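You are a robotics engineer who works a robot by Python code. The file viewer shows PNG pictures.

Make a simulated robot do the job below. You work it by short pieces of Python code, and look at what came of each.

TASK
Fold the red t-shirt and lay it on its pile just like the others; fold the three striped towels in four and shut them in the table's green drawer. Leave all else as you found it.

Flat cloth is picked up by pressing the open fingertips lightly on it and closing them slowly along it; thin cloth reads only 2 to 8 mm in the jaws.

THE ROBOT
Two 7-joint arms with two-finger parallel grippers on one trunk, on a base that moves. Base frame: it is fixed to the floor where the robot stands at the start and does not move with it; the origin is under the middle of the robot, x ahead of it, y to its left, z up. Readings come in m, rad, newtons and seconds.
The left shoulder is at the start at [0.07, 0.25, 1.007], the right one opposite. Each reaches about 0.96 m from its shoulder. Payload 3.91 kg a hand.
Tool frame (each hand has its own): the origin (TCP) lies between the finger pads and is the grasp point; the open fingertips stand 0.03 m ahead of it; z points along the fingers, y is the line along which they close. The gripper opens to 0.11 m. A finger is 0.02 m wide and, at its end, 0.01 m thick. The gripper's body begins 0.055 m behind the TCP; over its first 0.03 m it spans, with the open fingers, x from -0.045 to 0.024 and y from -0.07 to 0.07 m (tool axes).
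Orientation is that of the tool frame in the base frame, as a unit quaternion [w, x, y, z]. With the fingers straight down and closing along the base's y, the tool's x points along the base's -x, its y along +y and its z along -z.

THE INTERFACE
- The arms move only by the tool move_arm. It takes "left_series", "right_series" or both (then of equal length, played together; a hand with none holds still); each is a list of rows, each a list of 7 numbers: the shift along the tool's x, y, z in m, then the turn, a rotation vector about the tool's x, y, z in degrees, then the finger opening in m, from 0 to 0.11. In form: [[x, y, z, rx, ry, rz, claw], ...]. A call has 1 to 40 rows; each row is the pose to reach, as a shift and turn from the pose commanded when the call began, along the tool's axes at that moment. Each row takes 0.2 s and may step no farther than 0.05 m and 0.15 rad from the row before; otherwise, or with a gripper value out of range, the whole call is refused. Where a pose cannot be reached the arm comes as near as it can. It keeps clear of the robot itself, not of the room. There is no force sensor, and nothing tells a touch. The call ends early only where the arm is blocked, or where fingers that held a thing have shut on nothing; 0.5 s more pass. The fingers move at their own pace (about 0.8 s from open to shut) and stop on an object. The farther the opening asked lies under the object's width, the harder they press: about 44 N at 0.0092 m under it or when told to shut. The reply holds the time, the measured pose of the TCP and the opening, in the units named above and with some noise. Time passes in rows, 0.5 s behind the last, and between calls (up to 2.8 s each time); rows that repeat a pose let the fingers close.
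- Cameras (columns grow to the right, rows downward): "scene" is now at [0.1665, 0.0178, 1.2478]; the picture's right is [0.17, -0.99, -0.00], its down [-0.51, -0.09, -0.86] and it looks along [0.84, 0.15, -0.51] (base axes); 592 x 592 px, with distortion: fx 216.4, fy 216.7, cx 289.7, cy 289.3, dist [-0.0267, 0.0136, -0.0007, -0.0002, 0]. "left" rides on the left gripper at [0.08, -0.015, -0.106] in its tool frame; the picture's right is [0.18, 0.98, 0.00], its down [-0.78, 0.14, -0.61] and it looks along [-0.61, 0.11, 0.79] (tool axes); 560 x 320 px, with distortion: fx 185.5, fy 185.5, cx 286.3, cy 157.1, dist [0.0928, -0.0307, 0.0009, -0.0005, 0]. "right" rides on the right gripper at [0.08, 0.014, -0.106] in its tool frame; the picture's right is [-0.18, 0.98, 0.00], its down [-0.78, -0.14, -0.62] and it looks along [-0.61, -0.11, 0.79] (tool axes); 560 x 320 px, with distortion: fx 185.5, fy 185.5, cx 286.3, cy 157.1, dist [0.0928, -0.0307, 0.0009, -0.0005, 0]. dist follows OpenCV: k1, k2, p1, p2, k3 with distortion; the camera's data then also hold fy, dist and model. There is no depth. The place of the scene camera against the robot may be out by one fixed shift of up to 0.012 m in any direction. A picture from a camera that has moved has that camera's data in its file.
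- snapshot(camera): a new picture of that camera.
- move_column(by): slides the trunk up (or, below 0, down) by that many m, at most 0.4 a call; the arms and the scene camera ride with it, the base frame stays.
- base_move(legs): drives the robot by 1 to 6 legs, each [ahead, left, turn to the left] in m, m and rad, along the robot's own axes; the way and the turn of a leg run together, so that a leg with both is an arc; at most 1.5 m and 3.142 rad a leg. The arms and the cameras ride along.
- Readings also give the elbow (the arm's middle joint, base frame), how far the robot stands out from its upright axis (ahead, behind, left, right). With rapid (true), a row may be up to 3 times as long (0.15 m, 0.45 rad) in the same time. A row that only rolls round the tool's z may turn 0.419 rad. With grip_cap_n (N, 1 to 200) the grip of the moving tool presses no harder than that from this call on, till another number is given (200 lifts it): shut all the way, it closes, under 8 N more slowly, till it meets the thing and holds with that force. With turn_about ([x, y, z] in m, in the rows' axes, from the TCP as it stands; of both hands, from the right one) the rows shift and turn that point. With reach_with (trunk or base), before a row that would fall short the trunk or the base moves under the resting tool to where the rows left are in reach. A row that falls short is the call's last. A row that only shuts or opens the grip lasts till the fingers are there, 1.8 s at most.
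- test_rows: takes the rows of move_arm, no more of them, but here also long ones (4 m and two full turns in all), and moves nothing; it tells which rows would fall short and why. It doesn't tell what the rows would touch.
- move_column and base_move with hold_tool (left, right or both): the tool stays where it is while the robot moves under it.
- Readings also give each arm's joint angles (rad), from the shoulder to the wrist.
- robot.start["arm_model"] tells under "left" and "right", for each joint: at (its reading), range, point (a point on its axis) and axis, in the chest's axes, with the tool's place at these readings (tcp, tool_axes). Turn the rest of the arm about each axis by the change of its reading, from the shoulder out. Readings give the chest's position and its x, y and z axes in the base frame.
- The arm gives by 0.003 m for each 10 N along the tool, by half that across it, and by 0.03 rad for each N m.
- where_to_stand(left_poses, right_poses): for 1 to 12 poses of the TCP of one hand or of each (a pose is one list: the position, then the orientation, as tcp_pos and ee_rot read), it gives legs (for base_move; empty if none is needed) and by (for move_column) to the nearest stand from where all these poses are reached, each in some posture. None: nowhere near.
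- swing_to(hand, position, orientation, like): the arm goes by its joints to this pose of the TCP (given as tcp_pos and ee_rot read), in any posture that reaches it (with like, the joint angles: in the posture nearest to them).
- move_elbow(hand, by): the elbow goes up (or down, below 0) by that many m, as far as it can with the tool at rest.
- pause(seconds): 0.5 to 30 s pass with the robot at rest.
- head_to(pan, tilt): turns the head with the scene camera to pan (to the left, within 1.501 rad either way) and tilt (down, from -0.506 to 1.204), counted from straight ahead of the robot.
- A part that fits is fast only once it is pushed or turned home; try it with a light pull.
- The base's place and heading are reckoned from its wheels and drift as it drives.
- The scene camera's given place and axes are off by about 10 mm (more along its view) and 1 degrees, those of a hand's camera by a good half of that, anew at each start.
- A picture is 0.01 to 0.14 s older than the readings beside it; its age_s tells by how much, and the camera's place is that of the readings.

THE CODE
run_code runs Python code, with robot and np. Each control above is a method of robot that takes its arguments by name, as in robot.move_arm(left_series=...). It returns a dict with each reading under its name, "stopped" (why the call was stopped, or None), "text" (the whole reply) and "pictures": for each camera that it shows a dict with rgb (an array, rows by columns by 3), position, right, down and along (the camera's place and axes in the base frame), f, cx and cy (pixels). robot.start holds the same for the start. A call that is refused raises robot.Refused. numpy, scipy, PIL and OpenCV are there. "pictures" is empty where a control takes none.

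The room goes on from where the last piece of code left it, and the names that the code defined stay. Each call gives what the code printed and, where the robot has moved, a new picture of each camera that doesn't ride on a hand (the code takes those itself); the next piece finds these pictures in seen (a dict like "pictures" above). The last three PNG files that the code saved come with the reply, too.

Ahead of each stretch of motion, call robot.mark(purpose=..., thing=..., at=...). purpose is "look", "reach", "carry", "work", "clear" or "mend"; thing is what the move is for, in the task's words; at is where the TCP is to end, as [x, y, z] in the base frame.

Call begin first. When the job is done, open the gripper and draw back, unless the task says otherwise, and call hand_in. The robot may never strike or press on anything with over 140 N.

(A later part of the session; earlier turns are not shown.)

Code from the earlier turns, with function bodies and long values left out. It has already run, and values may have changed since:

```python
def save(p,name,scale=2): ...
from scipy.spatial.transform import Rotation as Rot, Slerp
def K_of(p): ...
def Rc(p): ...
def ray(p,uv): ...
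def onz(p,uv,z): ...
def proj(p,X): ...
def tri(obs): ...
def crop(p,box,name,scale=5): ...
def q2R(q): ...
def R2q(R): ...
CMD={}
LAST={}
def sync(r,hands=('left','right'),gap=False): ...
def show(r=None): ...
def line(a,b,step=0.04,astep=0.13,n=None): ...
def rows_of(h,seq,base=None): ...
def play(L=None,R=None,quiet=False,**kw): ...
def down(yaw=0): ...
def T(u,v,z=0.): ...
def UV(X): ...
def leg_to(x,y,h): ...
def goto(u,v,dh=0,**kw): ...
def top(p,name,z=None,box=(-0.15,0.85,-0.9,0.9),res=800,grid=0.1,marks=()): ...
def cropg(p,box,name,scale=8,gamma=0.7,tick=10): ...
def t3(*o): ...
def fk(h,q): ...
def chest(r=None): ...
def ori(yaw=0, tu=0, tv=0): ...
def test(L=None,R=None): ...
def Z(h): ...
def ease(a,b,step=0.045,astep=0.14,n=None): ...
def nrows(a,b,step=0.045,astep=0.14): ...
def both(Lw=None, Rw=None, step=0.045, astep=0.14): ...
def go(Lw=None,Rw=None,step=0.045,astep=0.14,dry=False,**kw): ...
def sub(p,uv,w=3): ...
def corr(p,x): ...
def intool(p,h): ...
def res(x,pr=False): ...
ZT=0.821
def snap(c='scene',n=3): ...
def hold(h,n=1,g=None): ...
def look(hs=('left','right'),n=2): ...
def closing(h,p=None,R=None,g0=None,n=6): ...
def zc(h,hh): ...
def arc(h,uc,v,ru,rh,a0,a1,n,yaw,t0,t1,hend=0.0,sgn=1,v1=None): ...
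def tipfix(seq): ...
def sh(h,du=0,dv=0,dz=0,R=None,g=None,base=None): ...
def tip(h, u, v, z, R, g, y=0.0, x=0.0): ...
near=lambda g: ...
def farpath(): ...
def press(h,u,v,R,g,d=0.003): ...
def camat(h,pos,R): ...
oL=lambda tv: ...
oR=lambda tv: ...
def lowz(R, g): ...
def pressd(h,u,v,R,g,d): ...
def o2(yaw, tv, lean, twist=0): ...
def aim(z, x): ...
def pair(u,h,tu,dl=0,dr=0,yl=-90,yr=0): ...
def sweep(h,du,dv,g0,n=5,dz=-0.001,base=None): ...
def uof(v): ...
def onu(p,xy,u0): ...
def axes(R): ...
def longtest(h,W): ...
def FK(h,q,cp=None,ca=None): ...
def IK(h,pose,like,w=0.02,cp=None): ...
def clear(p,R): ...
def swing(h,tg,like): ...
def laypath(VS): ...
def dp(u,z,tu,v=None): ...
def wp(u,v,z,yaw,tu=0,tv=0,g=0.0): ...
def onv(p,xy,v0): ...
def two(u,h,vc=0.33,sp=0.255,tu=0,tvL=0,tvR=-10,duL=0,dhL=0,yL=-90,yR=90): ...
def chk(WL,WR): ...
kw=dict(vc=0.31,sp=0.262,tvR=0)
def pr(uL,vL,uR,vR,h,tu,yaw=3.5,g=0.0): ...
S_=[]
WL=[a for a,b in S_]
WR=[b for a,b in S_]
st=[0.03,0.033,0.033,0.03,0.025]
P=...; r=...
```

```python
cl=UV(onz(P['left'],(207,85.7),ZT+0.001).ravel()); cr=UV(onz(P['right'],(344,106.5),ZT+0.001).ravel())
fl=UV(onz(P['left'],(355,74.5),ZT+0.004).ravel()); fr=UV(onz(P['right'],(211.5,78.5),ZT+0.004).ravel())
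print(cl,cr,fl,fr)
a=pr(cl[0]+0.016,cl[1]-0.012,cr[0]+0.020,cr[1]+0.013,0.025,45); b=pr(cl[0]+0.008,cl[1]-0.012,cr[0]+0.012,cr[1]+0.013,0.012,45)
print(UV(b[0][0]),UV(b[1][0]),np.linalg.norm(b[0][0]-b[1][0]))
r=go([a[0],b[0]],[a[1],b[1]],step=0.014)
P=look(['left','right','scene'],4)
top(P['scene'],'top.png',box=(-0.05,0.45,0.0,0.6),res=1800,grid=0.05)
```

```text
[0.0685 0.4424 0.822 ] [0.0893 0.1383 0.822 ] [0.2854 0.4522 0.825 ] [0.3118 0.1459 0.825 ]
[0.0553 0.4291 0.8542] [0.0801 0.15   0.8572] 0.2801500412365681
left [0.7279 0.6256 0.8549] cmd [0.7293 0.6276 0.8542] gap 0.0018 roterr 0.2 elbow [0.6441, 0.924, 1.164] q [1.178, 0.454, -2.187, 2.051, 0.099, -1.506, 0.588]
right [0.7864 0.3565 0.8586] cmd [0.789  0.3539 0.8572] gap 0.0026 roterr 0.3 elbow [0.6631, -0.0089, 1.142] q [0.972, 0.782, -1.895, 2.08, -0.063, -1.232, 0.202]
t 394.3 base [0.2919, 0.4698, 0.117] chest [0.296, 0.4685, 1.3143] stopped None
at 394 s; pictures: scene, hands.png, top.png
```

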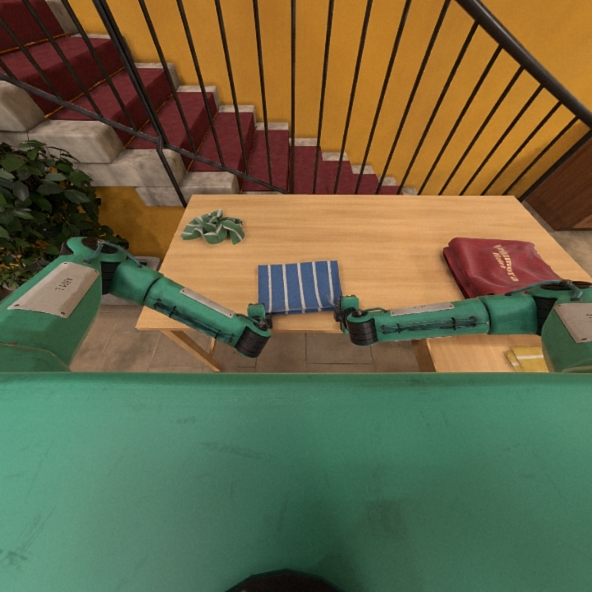

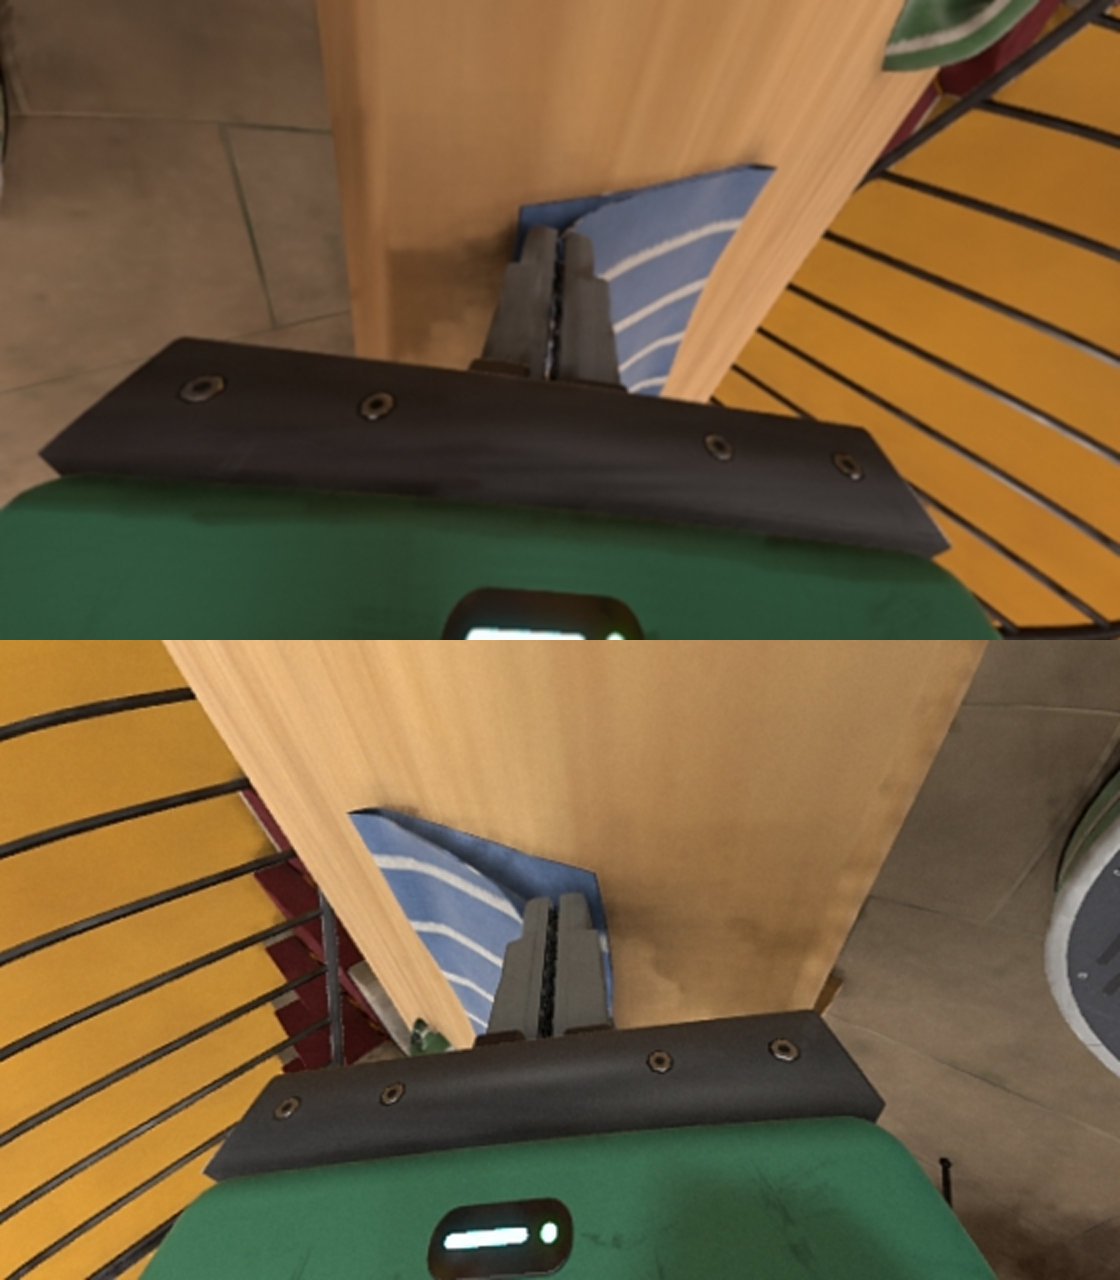

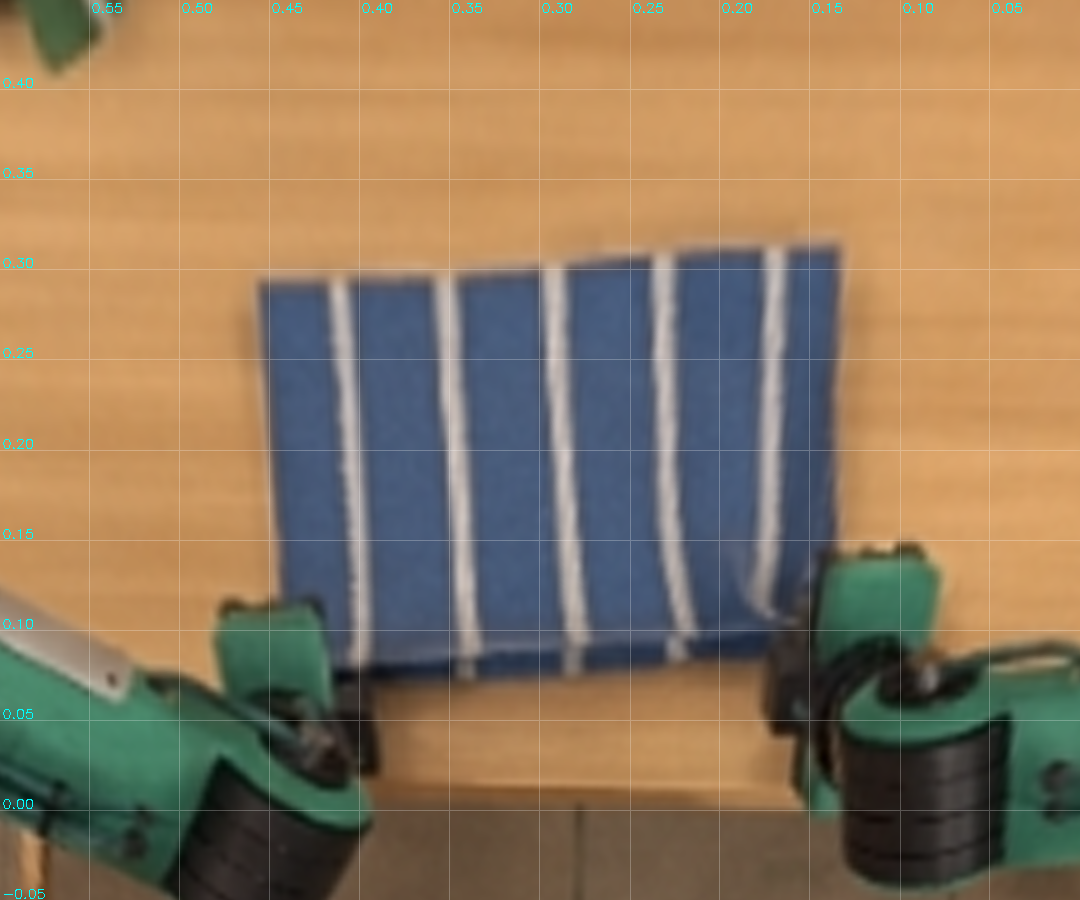

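```python
def pf(v,h,tv,g=0.0,uN=0.114,uF=0.281):
    du=-(v-0.14)*0.065
    return tip('left',uF+du,v+0.007,ZT+h,ori(-177,0,tv),g),tip('right',uN+du,v,ZT+h,ori(3,0,tv),g)
cp=np.array(LAST['chest position'])+[0,0,-0.12]
qs={h:np.array(LAST[h+'_joint angles']) for h in ('left','right')}
qs['left']=np.array([1.5,0.3,-1.8,1.2,1.5,-1.3,-1.5]); qs['right']=np.array([1.4,0.8,-1.5,1.8,1.5,-1.4,0.9])
for v,h,tv in [(0.15,0.045,4),(0.15,0.0,4),(0.23,0.1,-8),(0.30,0.115,-18),(0.38,0.07,-28),(0.425,0.015,-35)]:
    a=pf(v,h,tv); J={}
    for hh,w in zip(('left','right'),a):
        qs[hh],e=IK(hh,w,qs[hh],cp=cp); J[hh]=FK(hh,qs[hh],cp)[2]; print(hh[0],qs[hh].round(2),round(e,3),end=' ')
    d=min(np.linalg.norm((J['left'][3]*(1-s_)+J['left'][5]*s_)-(J['right'][3]*(1-t_)+J['right'][5]*t_)) for s_ in np.linspace(0,1,11) for t_ in np.linspace(0,1,11))
    print('forearm gap',round(d,3))
```

```text
l [ 1.45 -0.36 -1.74  0.52  1.58 -1.46 -2.19] 0.001 r [ 1.34  0.8  -1.57  1.97  1.38 -1.41  1.12] 0.0 forearm gap 0.13
l [ 1.33 -0.38 -1.6   0.45  1.37 -1.44 -2.22] 0.022 r [ 1.27  0.78 -1.61  1.93  1.31 -1.35  1.11] 0.0 forearm gap 0.126
l [ 1.41  0.05 -1.45  1.09  1.45 -1.47 -2.06] 0.0 r [ 1.47  0.5  -1.6   1.91  1.44 -1.67  1.35] 0.0 forearm gap 0.143
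l [ 1.36  0.3  -1.36  1.32  1.51 -1.4  -2.1 ] 0.0 r [ 1.52  0.23 -1.64  1.75  1.49 -1.82  1.46] 0.0 forearm gap 0.141
l [ 1.21  0.53 -1.29  1.43  1.58 -1.25 -2.28] 0.0 r [ 1.47 -0.07 -1.73  1.46  1.47 -1.89  1.48] 0.0 forearm gap 0.126
l [ 1.07  0.62 -1.23  1.4   1.66 -1.14 -2.48] 0.0 r [ 1.38 -0.27 -1.84  1.19  1.42 -1.91  1.43] 0.0 forearm gap 0.111
at 394 s; pictures: none, as the robot has not moved
```

```python
def pf(v,h,tv,g=0.0,uN=0.113,uF=0.283,lean=0):
    du=-(v-0.14)*0.065
    return tip('left',uN+du,v,ZT+h,ori(3,lean,tv),g),tip('right',uF+du,v+0.007,ZT+h,ori(183,0,tv),g)
qs['left']=np.array([1.5,0.3,-1.8,1.2,1.5,-1.3,1.0]); qs['right']=np.array([1.4,0.8,-1.5,1.8,1.5,-1.4,-2.0])
for v,h,tv,ln in [(0.15,0.045,4,0),(0.15,0.0,4,0),(0.23,0.1,-8,5),(0.30,0.115,-16,8),(0.38,0.07,-24,8),(0.425,0.015,-30,8)]:
    a=pf(v,h,tv,lean=ln); J={}
    for hh,w in zip(('left','right'),a):
        qs[hh],e=IK(hh,w,qs[hh],cp=cp); J[hh]=FK(hh,qs[hh],cp)[2]; print(hh[0],qs[hh].round(2),round(e,3),end=' ')
    d=min(np.linalg.norm((J['left'][3]*(1-s_)+J['left'][5]*s_)-(J['right'][3]*(1-t_)+J['right'][5]*t_)) for s_ in np.linspace(0,1,11) for t_ in np.linspace(0,1,11))
    print('forearm gap',round(d,3))
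```

```text
l [ 1.5  -0.15 -1.78  1.32  1.54 -1.43  1.55] 0.0 r [ 1.39  0.54 -1.55  1.36  1.48 -1.41 -2.38] 0.0 forearm gap 0.115
l [ 1.44 -0.17 -1.83  1.28  1.5  -1.38  1.53] 0.0 r [ 1.33  0.52 -1.57  1.32  1.45 -1.35 -2.4 ] 0.0 forearm gap 0.115
l [ 1.56  0.18 -1.71  1.75  1.44 -1.3   1.65] 0.0 r [ 1.51  0.31 -1.61  1.29  1.45 -1.61 -2.21] 0.0 forearm gap 0.148
l [ 1.55  0.44 -1.68  1.98  1.36 -1.19  1.63] 0.0 r [ 1.54  0.09 -1.65  1.14  1.44 -1.73 -2.15] 0.0 forearm gap 0.164
l [ 1.44  0.73 -1.72  2.09  1.29 -0.98  1.47] 0.0 r [ 1.48 -0.22 -1.74  0.79  1.39 -1.76 -2.19] 0.0 forearm gap 0.161
l [ 1.32  0.87 -1.76  2.07  1.27 -0.78  1.29] 0.0 r [ 1.3  -0.38 -1.58  0.56  1.05 -1.78 -2.26] 0.16 forearm gap 0.153
at 394 s; pictures: none, as the robot has not moved
```

```python
def pf(v,h,tv,g=0.0,uN=0.113,uF=0.283,lean=0,leanF=0):
    du=-(v-0.14)*0.065
    return tip('left',uN+du,v,ZT+h,ori(3,lean,tv),g),tip('right',uF+du,v+0.007,ZT+h,ori(183,leanF,tv),g)
qs['left']=np.array([1.5,0.3,-1.8,1.2,1.5,-1.3,1.0]); qs['right']=np.array([1.4,0.8,-1.5,1.8,1.5,-1.4,-2.0])
for v,h,tv,ln,lf in [(0.15,0.045,4,3,0),(0.15,0.0,4,2,0),(0.23,0.1,-8,8,2),(0.30,0.115,-16,12,6),(0.38,0.07,-24,16,12),(0.425,0.015,-30,18,16)]:
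    a=pf(v,h,tv,lean=ln,leanF=lf); J={}
    for hh,w in zip(('left','right'),a):
        qs[hh],e=IK(hh,w,qs[hh],cp=cp); J[hh]=FK(hh,qs[hh],cp)[2]; print(hh[0],qs[hh].round(2),round(e,3),end=' ')
    d=min(np.linalg.norm((J['left'][3]*(1-s_)+J['left'][5]*s_)-(J['right'][3]*(1-t_)+J['right'][5]*t_)) for s_ in np.linspace(0,1,11) for t_ in np.linspace(0,1,11))
    print('forearm gap',round(d,3))
```

```text
l [ 1.51 -0.15 -1.79  1.36  1.5  -1.42  1.59] 0.0 r [ 1.39  0.54 -1.55  1.36  1.48 -1.41 -2.38] 0.0 forearm gap 0.123
l [ 1.44 -0.16 -1.83  1.31  1.46 -1.37  1.56] 0.0 r [ 1.33  0.52 -1.57  1.32  1.45 -1.35 -2.4 ] 0.0 forearm gap 0.12
l [ 1.56  0.18 -1.72  1.78  1.38 -1.3   1.69] 0.0 r [ 1.51  0.32 -1.61  1.33  1.42 -1.6  -2.19] 0.0 forearm gap 0.153
l [ 1.55  0.44 -1.7   2.02  1.27 -1.19  1.7 ] 0.0 r [ 1.55  0.12 -1.66  1.24  1.37 -1.68 -2.08] 0.0 forearm gap 0.165
l [ 1.44  0.74 -1.75  2.17  1.06 -0.97  1.62] 0.0 r [ 1.5  -0.14 -1.77  1.03  1.26 -1.68 -2.01] 0.0 forearm gap 0.164
l [ 1.3   0.9  -1.8   2.16  0.92 -0.74  1.53] 0.0 r [ 1.4  -0.35 -1.88  0.76  1.17 -1.65 -2.02] 0.0 forearm gap 0.155
at 394 s; pictures: none, as the robot has not moved
```

```python
up=T(1,0,1)-T(0,0,0); up/=np.linalg.norm(up)
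W={}
for h in ('left','right'):
    p,R,g=CMD[h]; zv=R.apply([0,0,1])
    W[h]=[(p+0.010*up,R,0.026),(p+0.012*up-0.05*zv,R,0.03)]
a=pf(0.15,0.165,4,0.044,lean=3)
W['left']+=[tip('left',0.07,0.38,ZT+0.13,ori(-50,22,0),0.04),a[0]]
W['right']+=[tip('right',0.15,0.10,ZT+0.14,ori(135,18,0),0.04),a[1]]
st=[0.004,0.025,0.045,0.045]
r=go(W['left'],W['right'],step=st,dry=True)
if 'every' in r['text']:
    robot.mark(purpose='reach',thing='blue striped towel',at=[float(x) for x in T(0.283,0.157,ZT+0.03)])
    r=go(W['left'],W['right'],step=st)
    if not r['stopped']:
        r=robot.move_column(by=-0.115); sync(r); show()
        P=look(['left','right','scene'],4)
        top(P['scene'],'top.png',box=(-0.05,0.45,0.0,0.6),res=1800,grid=0.05)
```

```text
every row is in reach
left [0.8191 0.3555 1.0158] cmd [0.8196 0.3557 1.0159] gap 0.0449 roterr 0.3 elbow [0.701, 0.695, 1.1628] q [1.166, -0.136, -1.386, 1.384, 1.065, -1.775, 1.497]
right [0.9877 0.3845 1.0189] cmd [0.9889 0.3842 1.0189] gap 0.0434 roterr 0.1 elbow [0.767, 0.0921, 1.3211] q [1.607, 0.513, -1.906, 1.384, 1.71, -1.215, -2.365]
t 400.1 base [0.2919, 0.4698, 0.117] chest [0.2977, 0.4672, 1.3142] stopped None
left [0.8194 0.3561 0.9021] cmd [0.8194 0.3561 0.9021] gap 0.0449 roterr 0.0 elbow [0.702, 0.695, 1.049] q [1.171, -0.136, -1.386, 1.384, 1.07, -1.775, 1.497]
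right [0.9876 0.3848 0.9053] cmd [0.9876 0.3848 0.9053] gap 0.0434 roterr 0.0 elbow [0.7672, 0.0919, 1.205] q [1.606, 0.515, -1.897, 1.384, 1.707, -1.22, -2.365]
t 402.2 base [0.2919, 0.4698, 0.117] chest [0.297, 0.4677, 1.1985] stopped None
at 402 s; pictures: scene, hands.png, top.png
```

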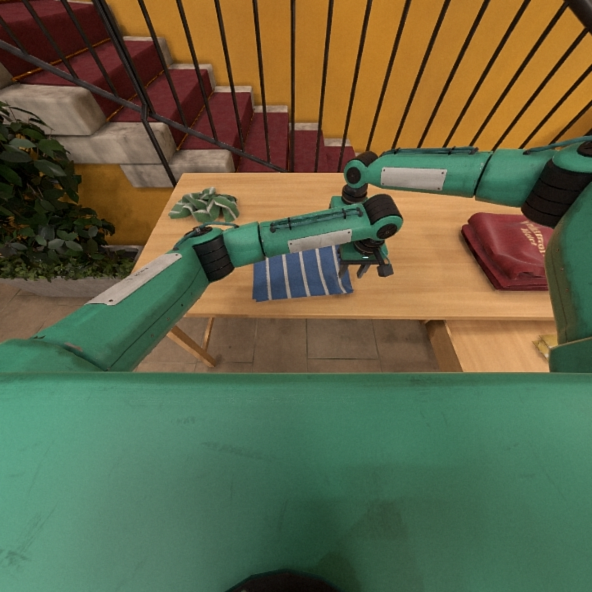

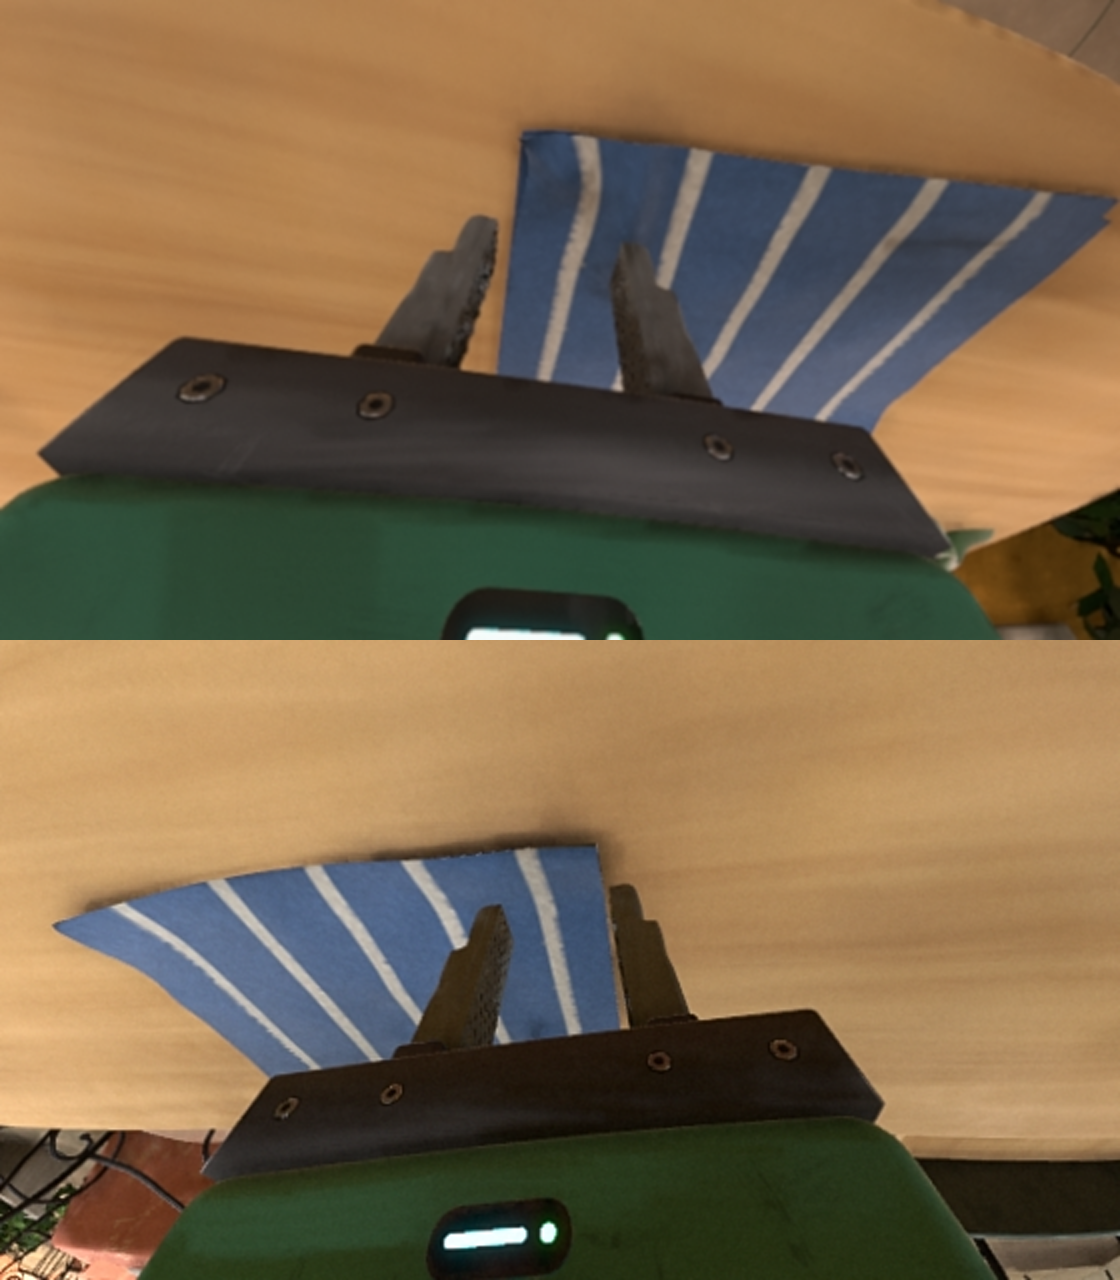

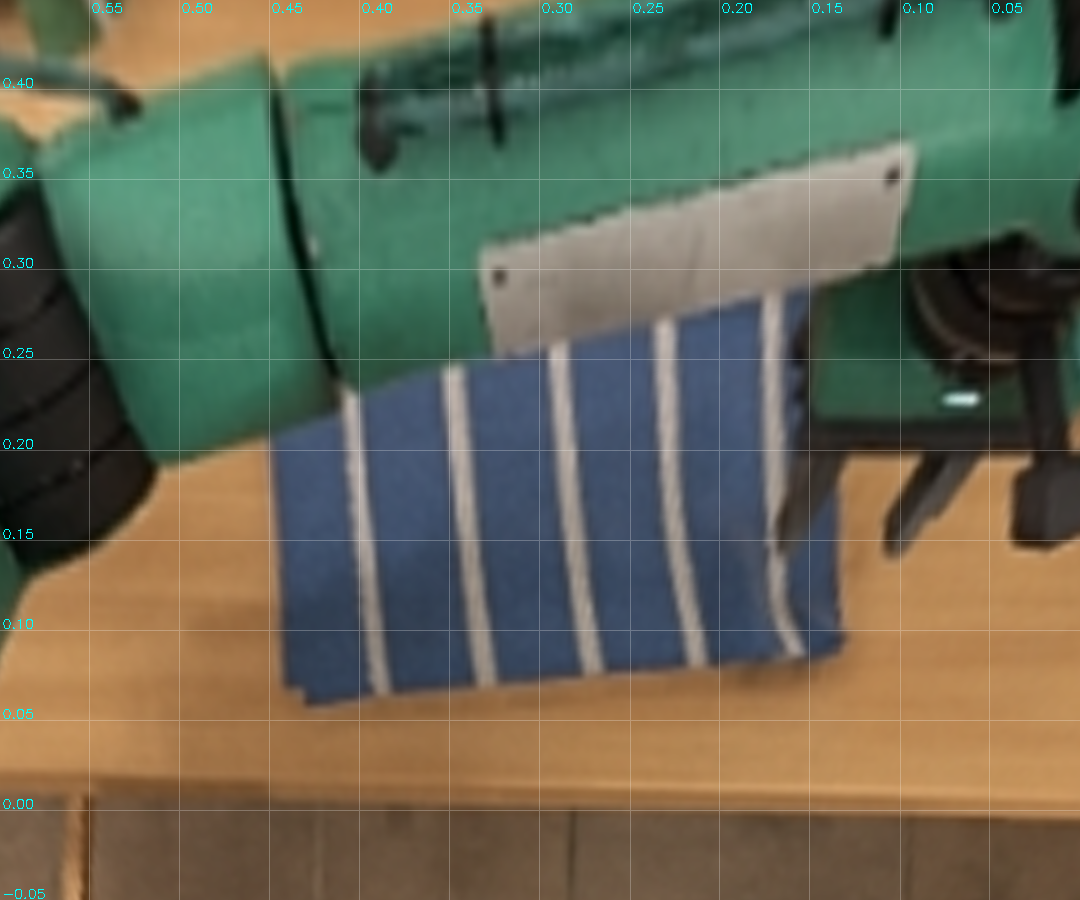

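```python
for h,pts in (('left',[(262,66),(256,115),(249,185),(558,100),(553,110)]),('right',[(299,102),(303,135),(309,190),(27,143)])):
    for xy in pts: print(h,xy,[UV(onz(P[h],xy,ZT+z).ravel())[:2].round(4).tolist() for z in (0.002,0.015)])
cropg(P['left'],(235,50,320,130),'c.png',10,0.6)
cropg(P['right'],(250,85,335,165),'c2.png',10,0.6)
```

```text
left (262, 66) [[0.0878, 0.1324], [0.0839, 0.1324]]
left (256, 115) [[0.1338, 0.1331], [0.1265, 0.1331]]
left (249, 185) [[0.2436, 0.1378], [0.2278, 0.1374]]
left (558, 100) [[0.0571, 0.4218], [0.0556, 0.3996]]
left (553, 110) [[0.0669, 0.4289], [0.0646, 0.4062]]
right (299, 102) [[0.2887, 0.1413], [0.2938, 0.1407]]
right (303, 135) [[0.2498, 0.1399], [0.2576, 0.1394]]
right (309, 190) [[0.157, 0.1378], [0.1715, 0.1375]]
right (27, 143) [[0.2662, 0.4811], [0.273, 0.4565]]
at 402 s; pictures: c.png, c2.png
```

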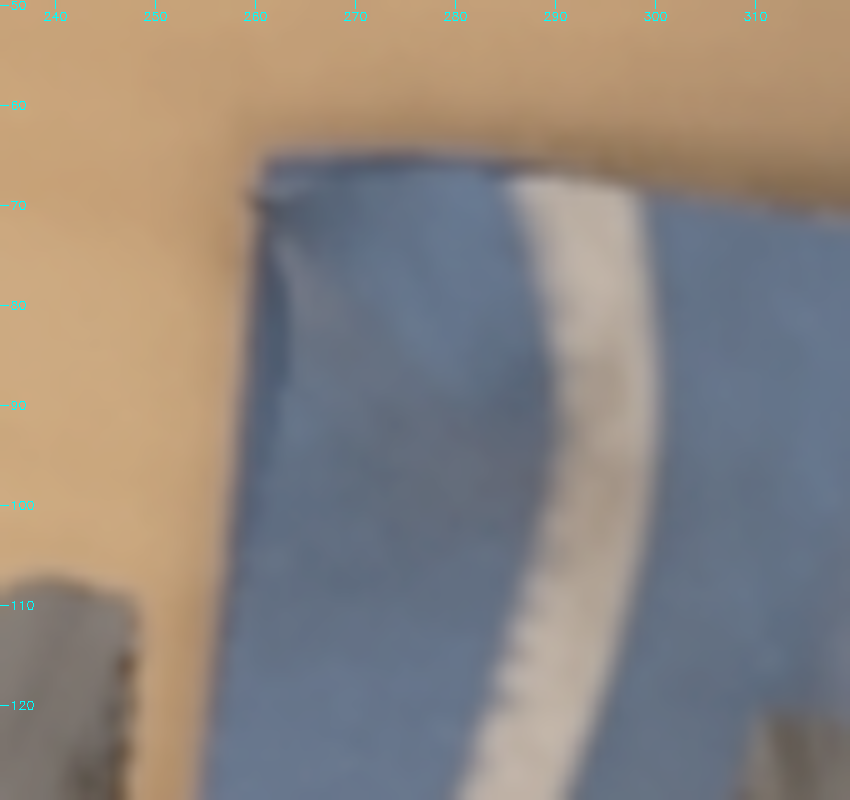

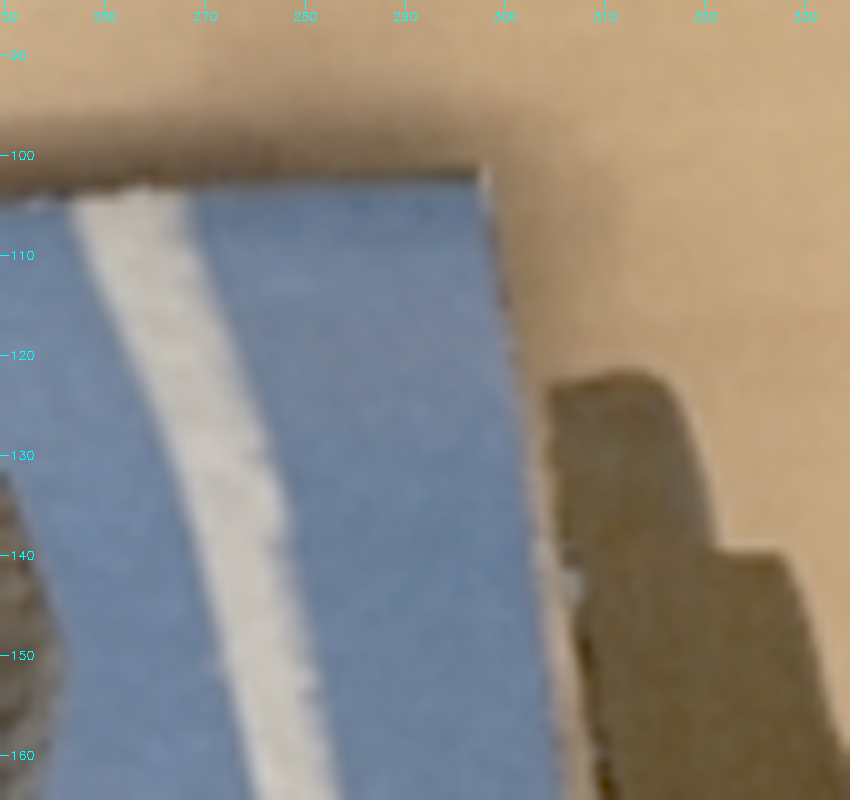

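```python
g0=0.044
RN=ori(3,2,4); RF=ori(183,0,4)
PN=pressd('left',0.110,0.145,RN,g0,0.003); PF=pressd('right',0.271,0.153,RF,g0,0.002)
Lw,Rw=both([sh('left',dz=0.01,base=PN),PN],[sh('right',dz=0.01,base=PF),PF],step=[0.018,0.005])
Lw+=sweep('left',-0.001,0.02,g0,n=7,dz=0.0,base=PN); Rw+=sweep('right',-0.001,0.02,g0,n=7,dz=0.0,base=PF)
r=test(Lw,Rw)
if 'every' in r['text']:
    robot.mark(purpose='reach',thing='blue striped towel',at=[float(x) for x in PN[0]])
    r=play(Lw,Rw)
    if r['left_finger_gap']>0.001 and r['right_finger_gap']>0.001:
        robot.mark(purpose='work',thing='blue striped towel',at=[float(x) for x in T(0.095,0.42,ZT+0.04)])
        r=go([tip('left',0.108,0.178,ZT+0.045,ori(3,4,0),0)],[tip('right',0.269,0.186,ZT+0.045,ori(183,0,0),0)],step=0.018)
    P=look(['left','right','scene'],4)
```

```text
every row is in reach
left [0.8155 0.3701 0.8506] cmd [0.8149 0.3702 0.8495] gap 0.0021 roterr 0.4 elbow [0.6912, 0.7089, 1.0241] q [1.105, -0.098, -1.435, 1.375, 1.026, -1.705, 1.473]
right [0.9746 0.3974 0.8553] cmd [0.9747 0.3985 0.8532] gap 0.0068 roterr 0.4 elbow [0.7711, 0.1051, 1.1801] q [1.538, 0.48, -1.927, 1.367, 1.672, -1.15, -2.34]
t 405.0 base [0.2919, 0.4698, 0.117] chest [0.2957, 0.4674, 1.1991] stopped None
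left [0.811  0.385  0.8946] cmd [0.811  0.3849 0.8959] gap 0.002 roterr 0.3 elbow [0.695, 0.7361, 1.033] q [1.131, -0.031, -1.375, 1.522, 1.035, -1.737, 1.517]
right [0.9716 0.4133 0.8978] cmd [0.9718 0.4133 0.899 ] gap 0.0036 roterr 0.3 elbow [0.7762, 0.1179, 1.2051] q [1.606, 0.447, -1.916, 1.4, 1.662, -1.251, -2.272]
t 406.1 base [0.2919, 0.4699, 0.117] chest [0.297, 0.4682, 1.1991] stopped None
at 406 s; pictures: scene, hands.png
```

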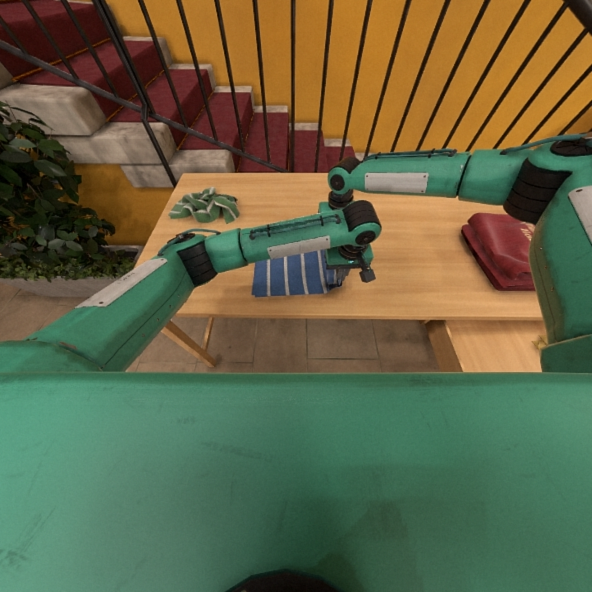

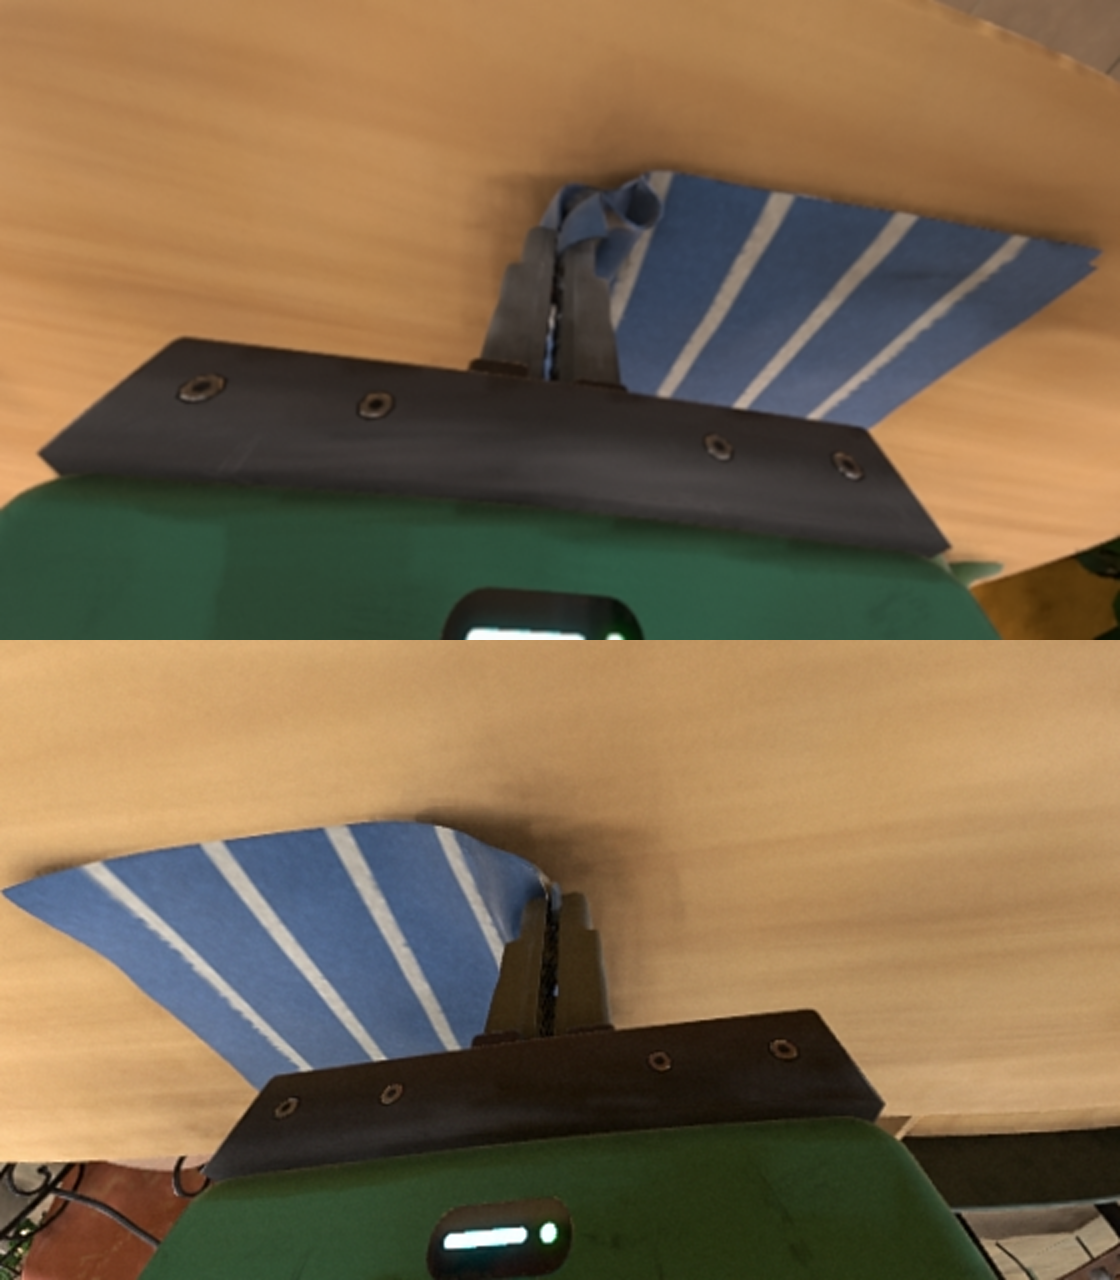

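```python
P=look(['left','right','scene'],10)
cropg(P['left'],(250,70,360,170),'c.png',10,0.6)
cropg(P['scene'],(300,250,380,310),'c2.png',13,0.7)
top(P['scene'],'top.png',box=(-0.0,0.35,0.05,0.55),res=2200,grid=0.05)
```

```text
at 406 s; pictures: c.png, c2.png, top.png
```

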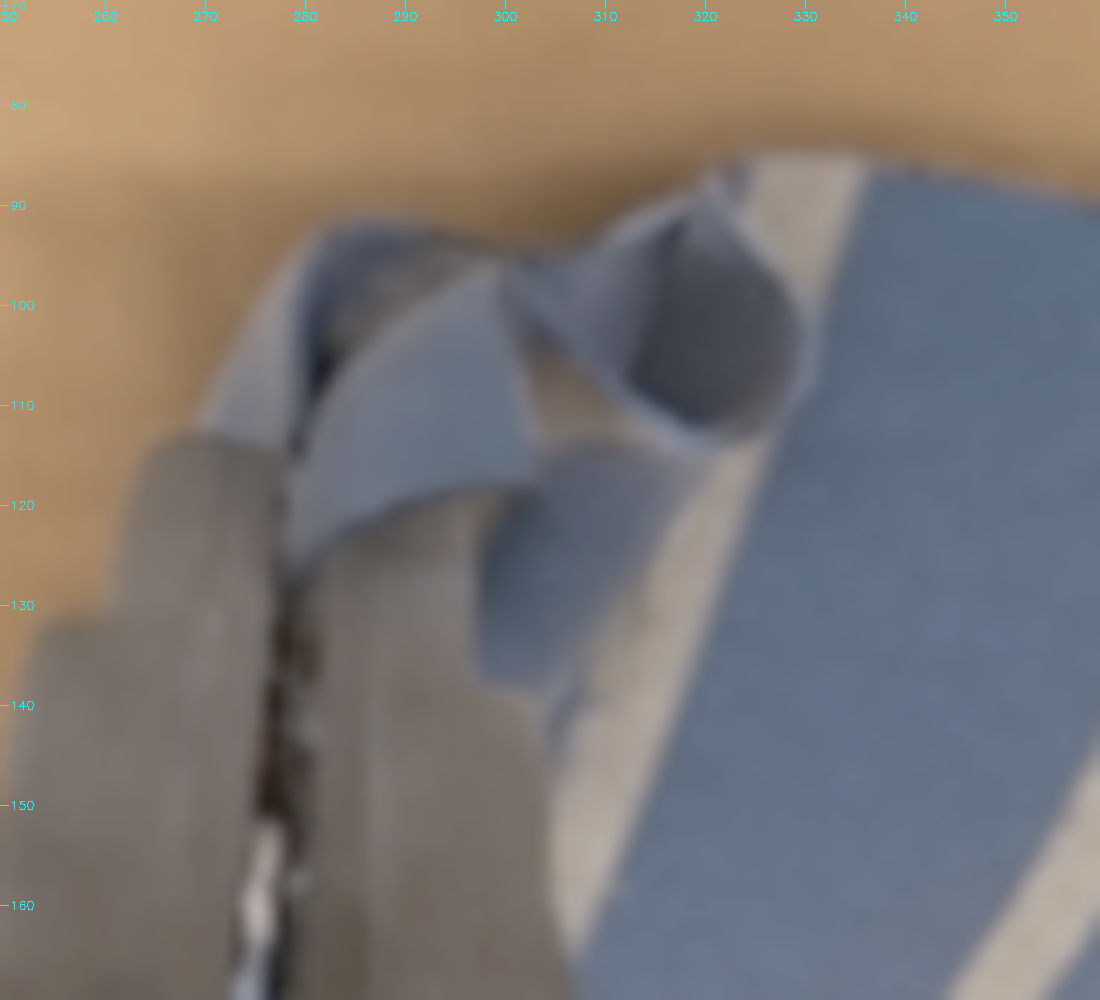

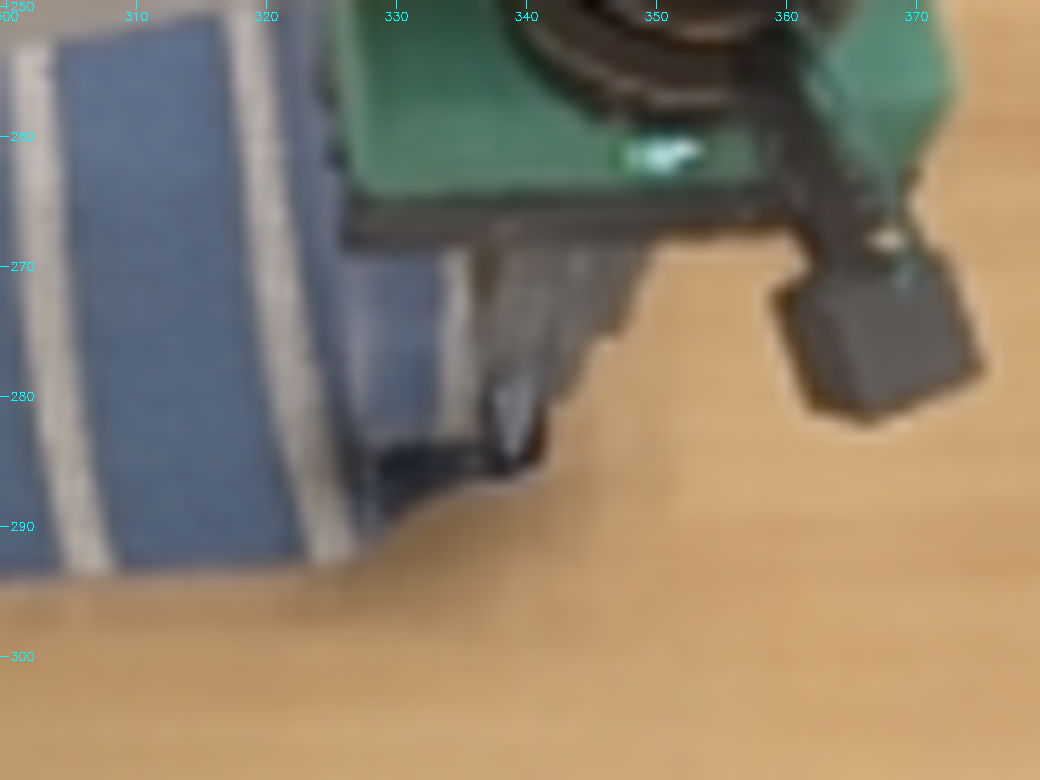

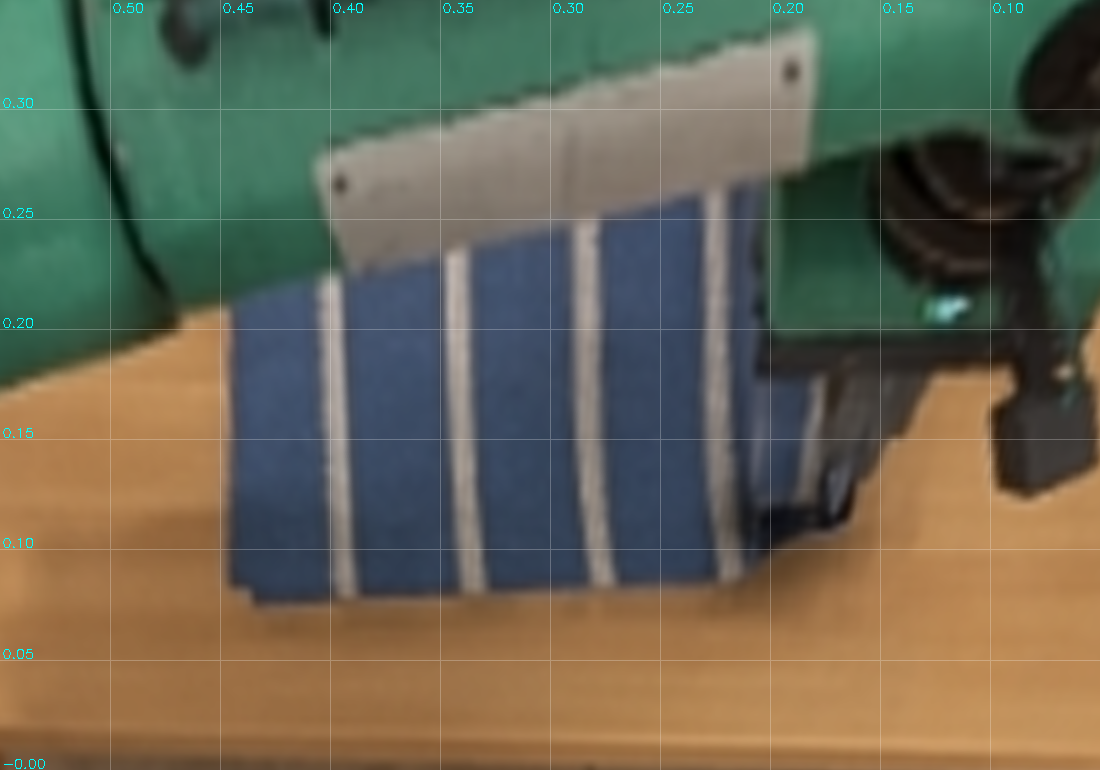

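```python
def pf2(v,h,tv,lean,leanF,g=0.0):
    return tip('left',0.106,v,ZT+h,ori(1,lean,tv),g),tip('right',0.267,v+0.003,ZT+h,ori(181,leanF,tv),g)
S_=[pf2(0.215,0.085,-7,7,2),pf2(0.27,0.11,-14,11,5),pf2(0.335,0.098,-22,15,10),pf2(0.39,0.052,-28,17,14)]
WL=[a for a,b in S_]; WR=[b for a,b in S_]
e_=pf2(0.427,0.015,-30,18,16)
r=go(WL+[e_[0]],WR+[e_[1]],step=0.026,dry=True)
if 'every' in r['text']:
    r=go(WL,WR,step=0.026)
    P=look(['left','right','scene'],4)
    top(P['scene'],'top.png',box=(-0.0,0.35,0.15,0.6),res=2200,grid=0.05)
```

```text
every row is in reach
left [0.7741 0.6106 0.8977] cmd [0.7743 0.6079 0.8982] gap 0.002 roterr 0.3 elbow [0.5331, 1.0109, 1.0061] q [0.852, 0.752, -1.161, 2.152, 0.937, -1.187, 1.288]
right [0.9339 0.6336 0.8999] cmd [0.9351 0.6314 0.9016] gap 0.0035 roterr 0.2 elbow [0.757, 0.3901, 1.2031] q [1.6, -0.251, -2.07, 0.979, 1.48, -1.543, -1.92]
t 409.1 base [0.2919, 0.4699, 0.117] chest [0.2962, 0.4714, 1.2006] stopped None
at 409 s; pictures: scene, hands.png, top.png
```

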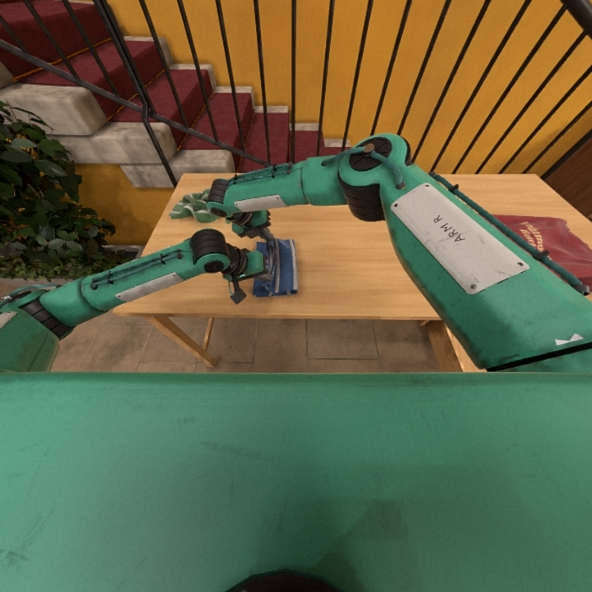

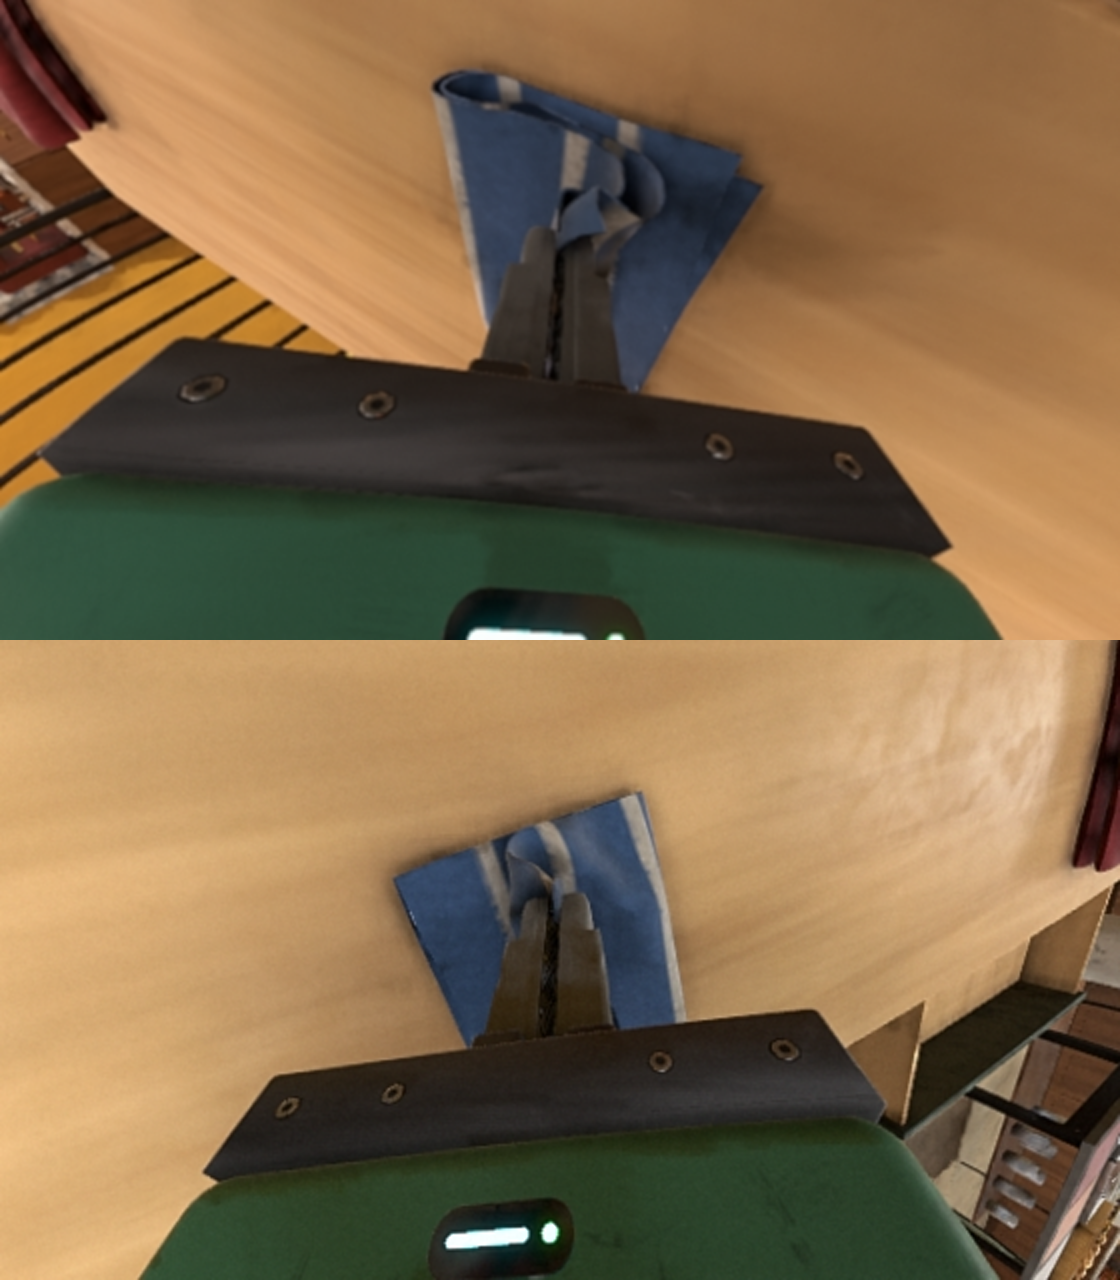

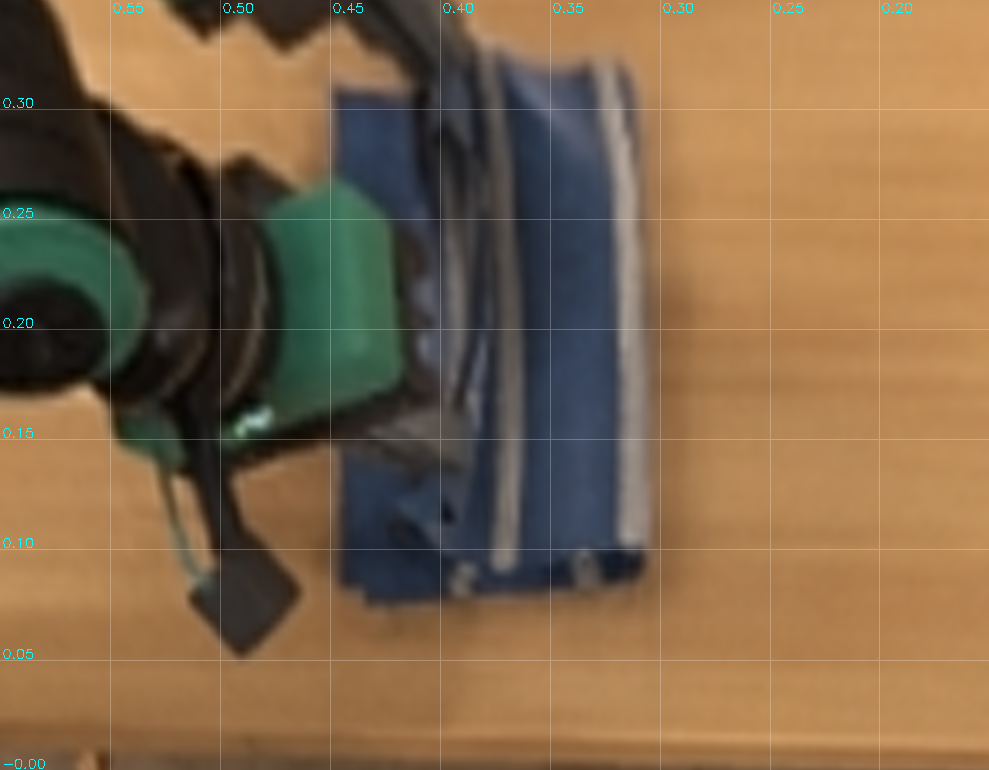

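```python
S_=[pf2(0.42,0.032,-30,18,16),pf2(0.437,0.017,-30,18,16)]
WL=[a for a,b in S_]; WR=[b for a,b in S_]
r=go(WL,WR,step=0.014,dry=True)
if 'every' in r['text']:
    r=go(WL,WR,step=0.014)
    P=look(['left','right','scene'],4)
    top(P['scene'],'top.png',box=(-0.0,0.35,0.15,0.6),res=2200,grid=0.05)
```

```text
every row is in reach
left [0.7679 0.6581 0.8622] cmd [0.7679 0.6554 0.8626] gap 0.0021 roterr 0.5 elbow [0.4839, 1.0451, 1.0109] q [0.759, 0.888, -1.148, 2.138, 0.953, -1.014, 1.175]
right [0.927  0.6807 0.8639] cmd [0.9282 0.6788 0.8659] gap 0.0035 roterr 0.3 elbow [0.725, 0.443, 1.1439] q [1.442, -0.4, -2.005, 0.714, 1.311, -1.595, -1.981]
t 410.6 base [0.2919, 0.4698, 0.117] chest [0.2956, 0.4714, 1.1983] stopped None
at 411 s; pictures: scene, hands.png, top.png
```

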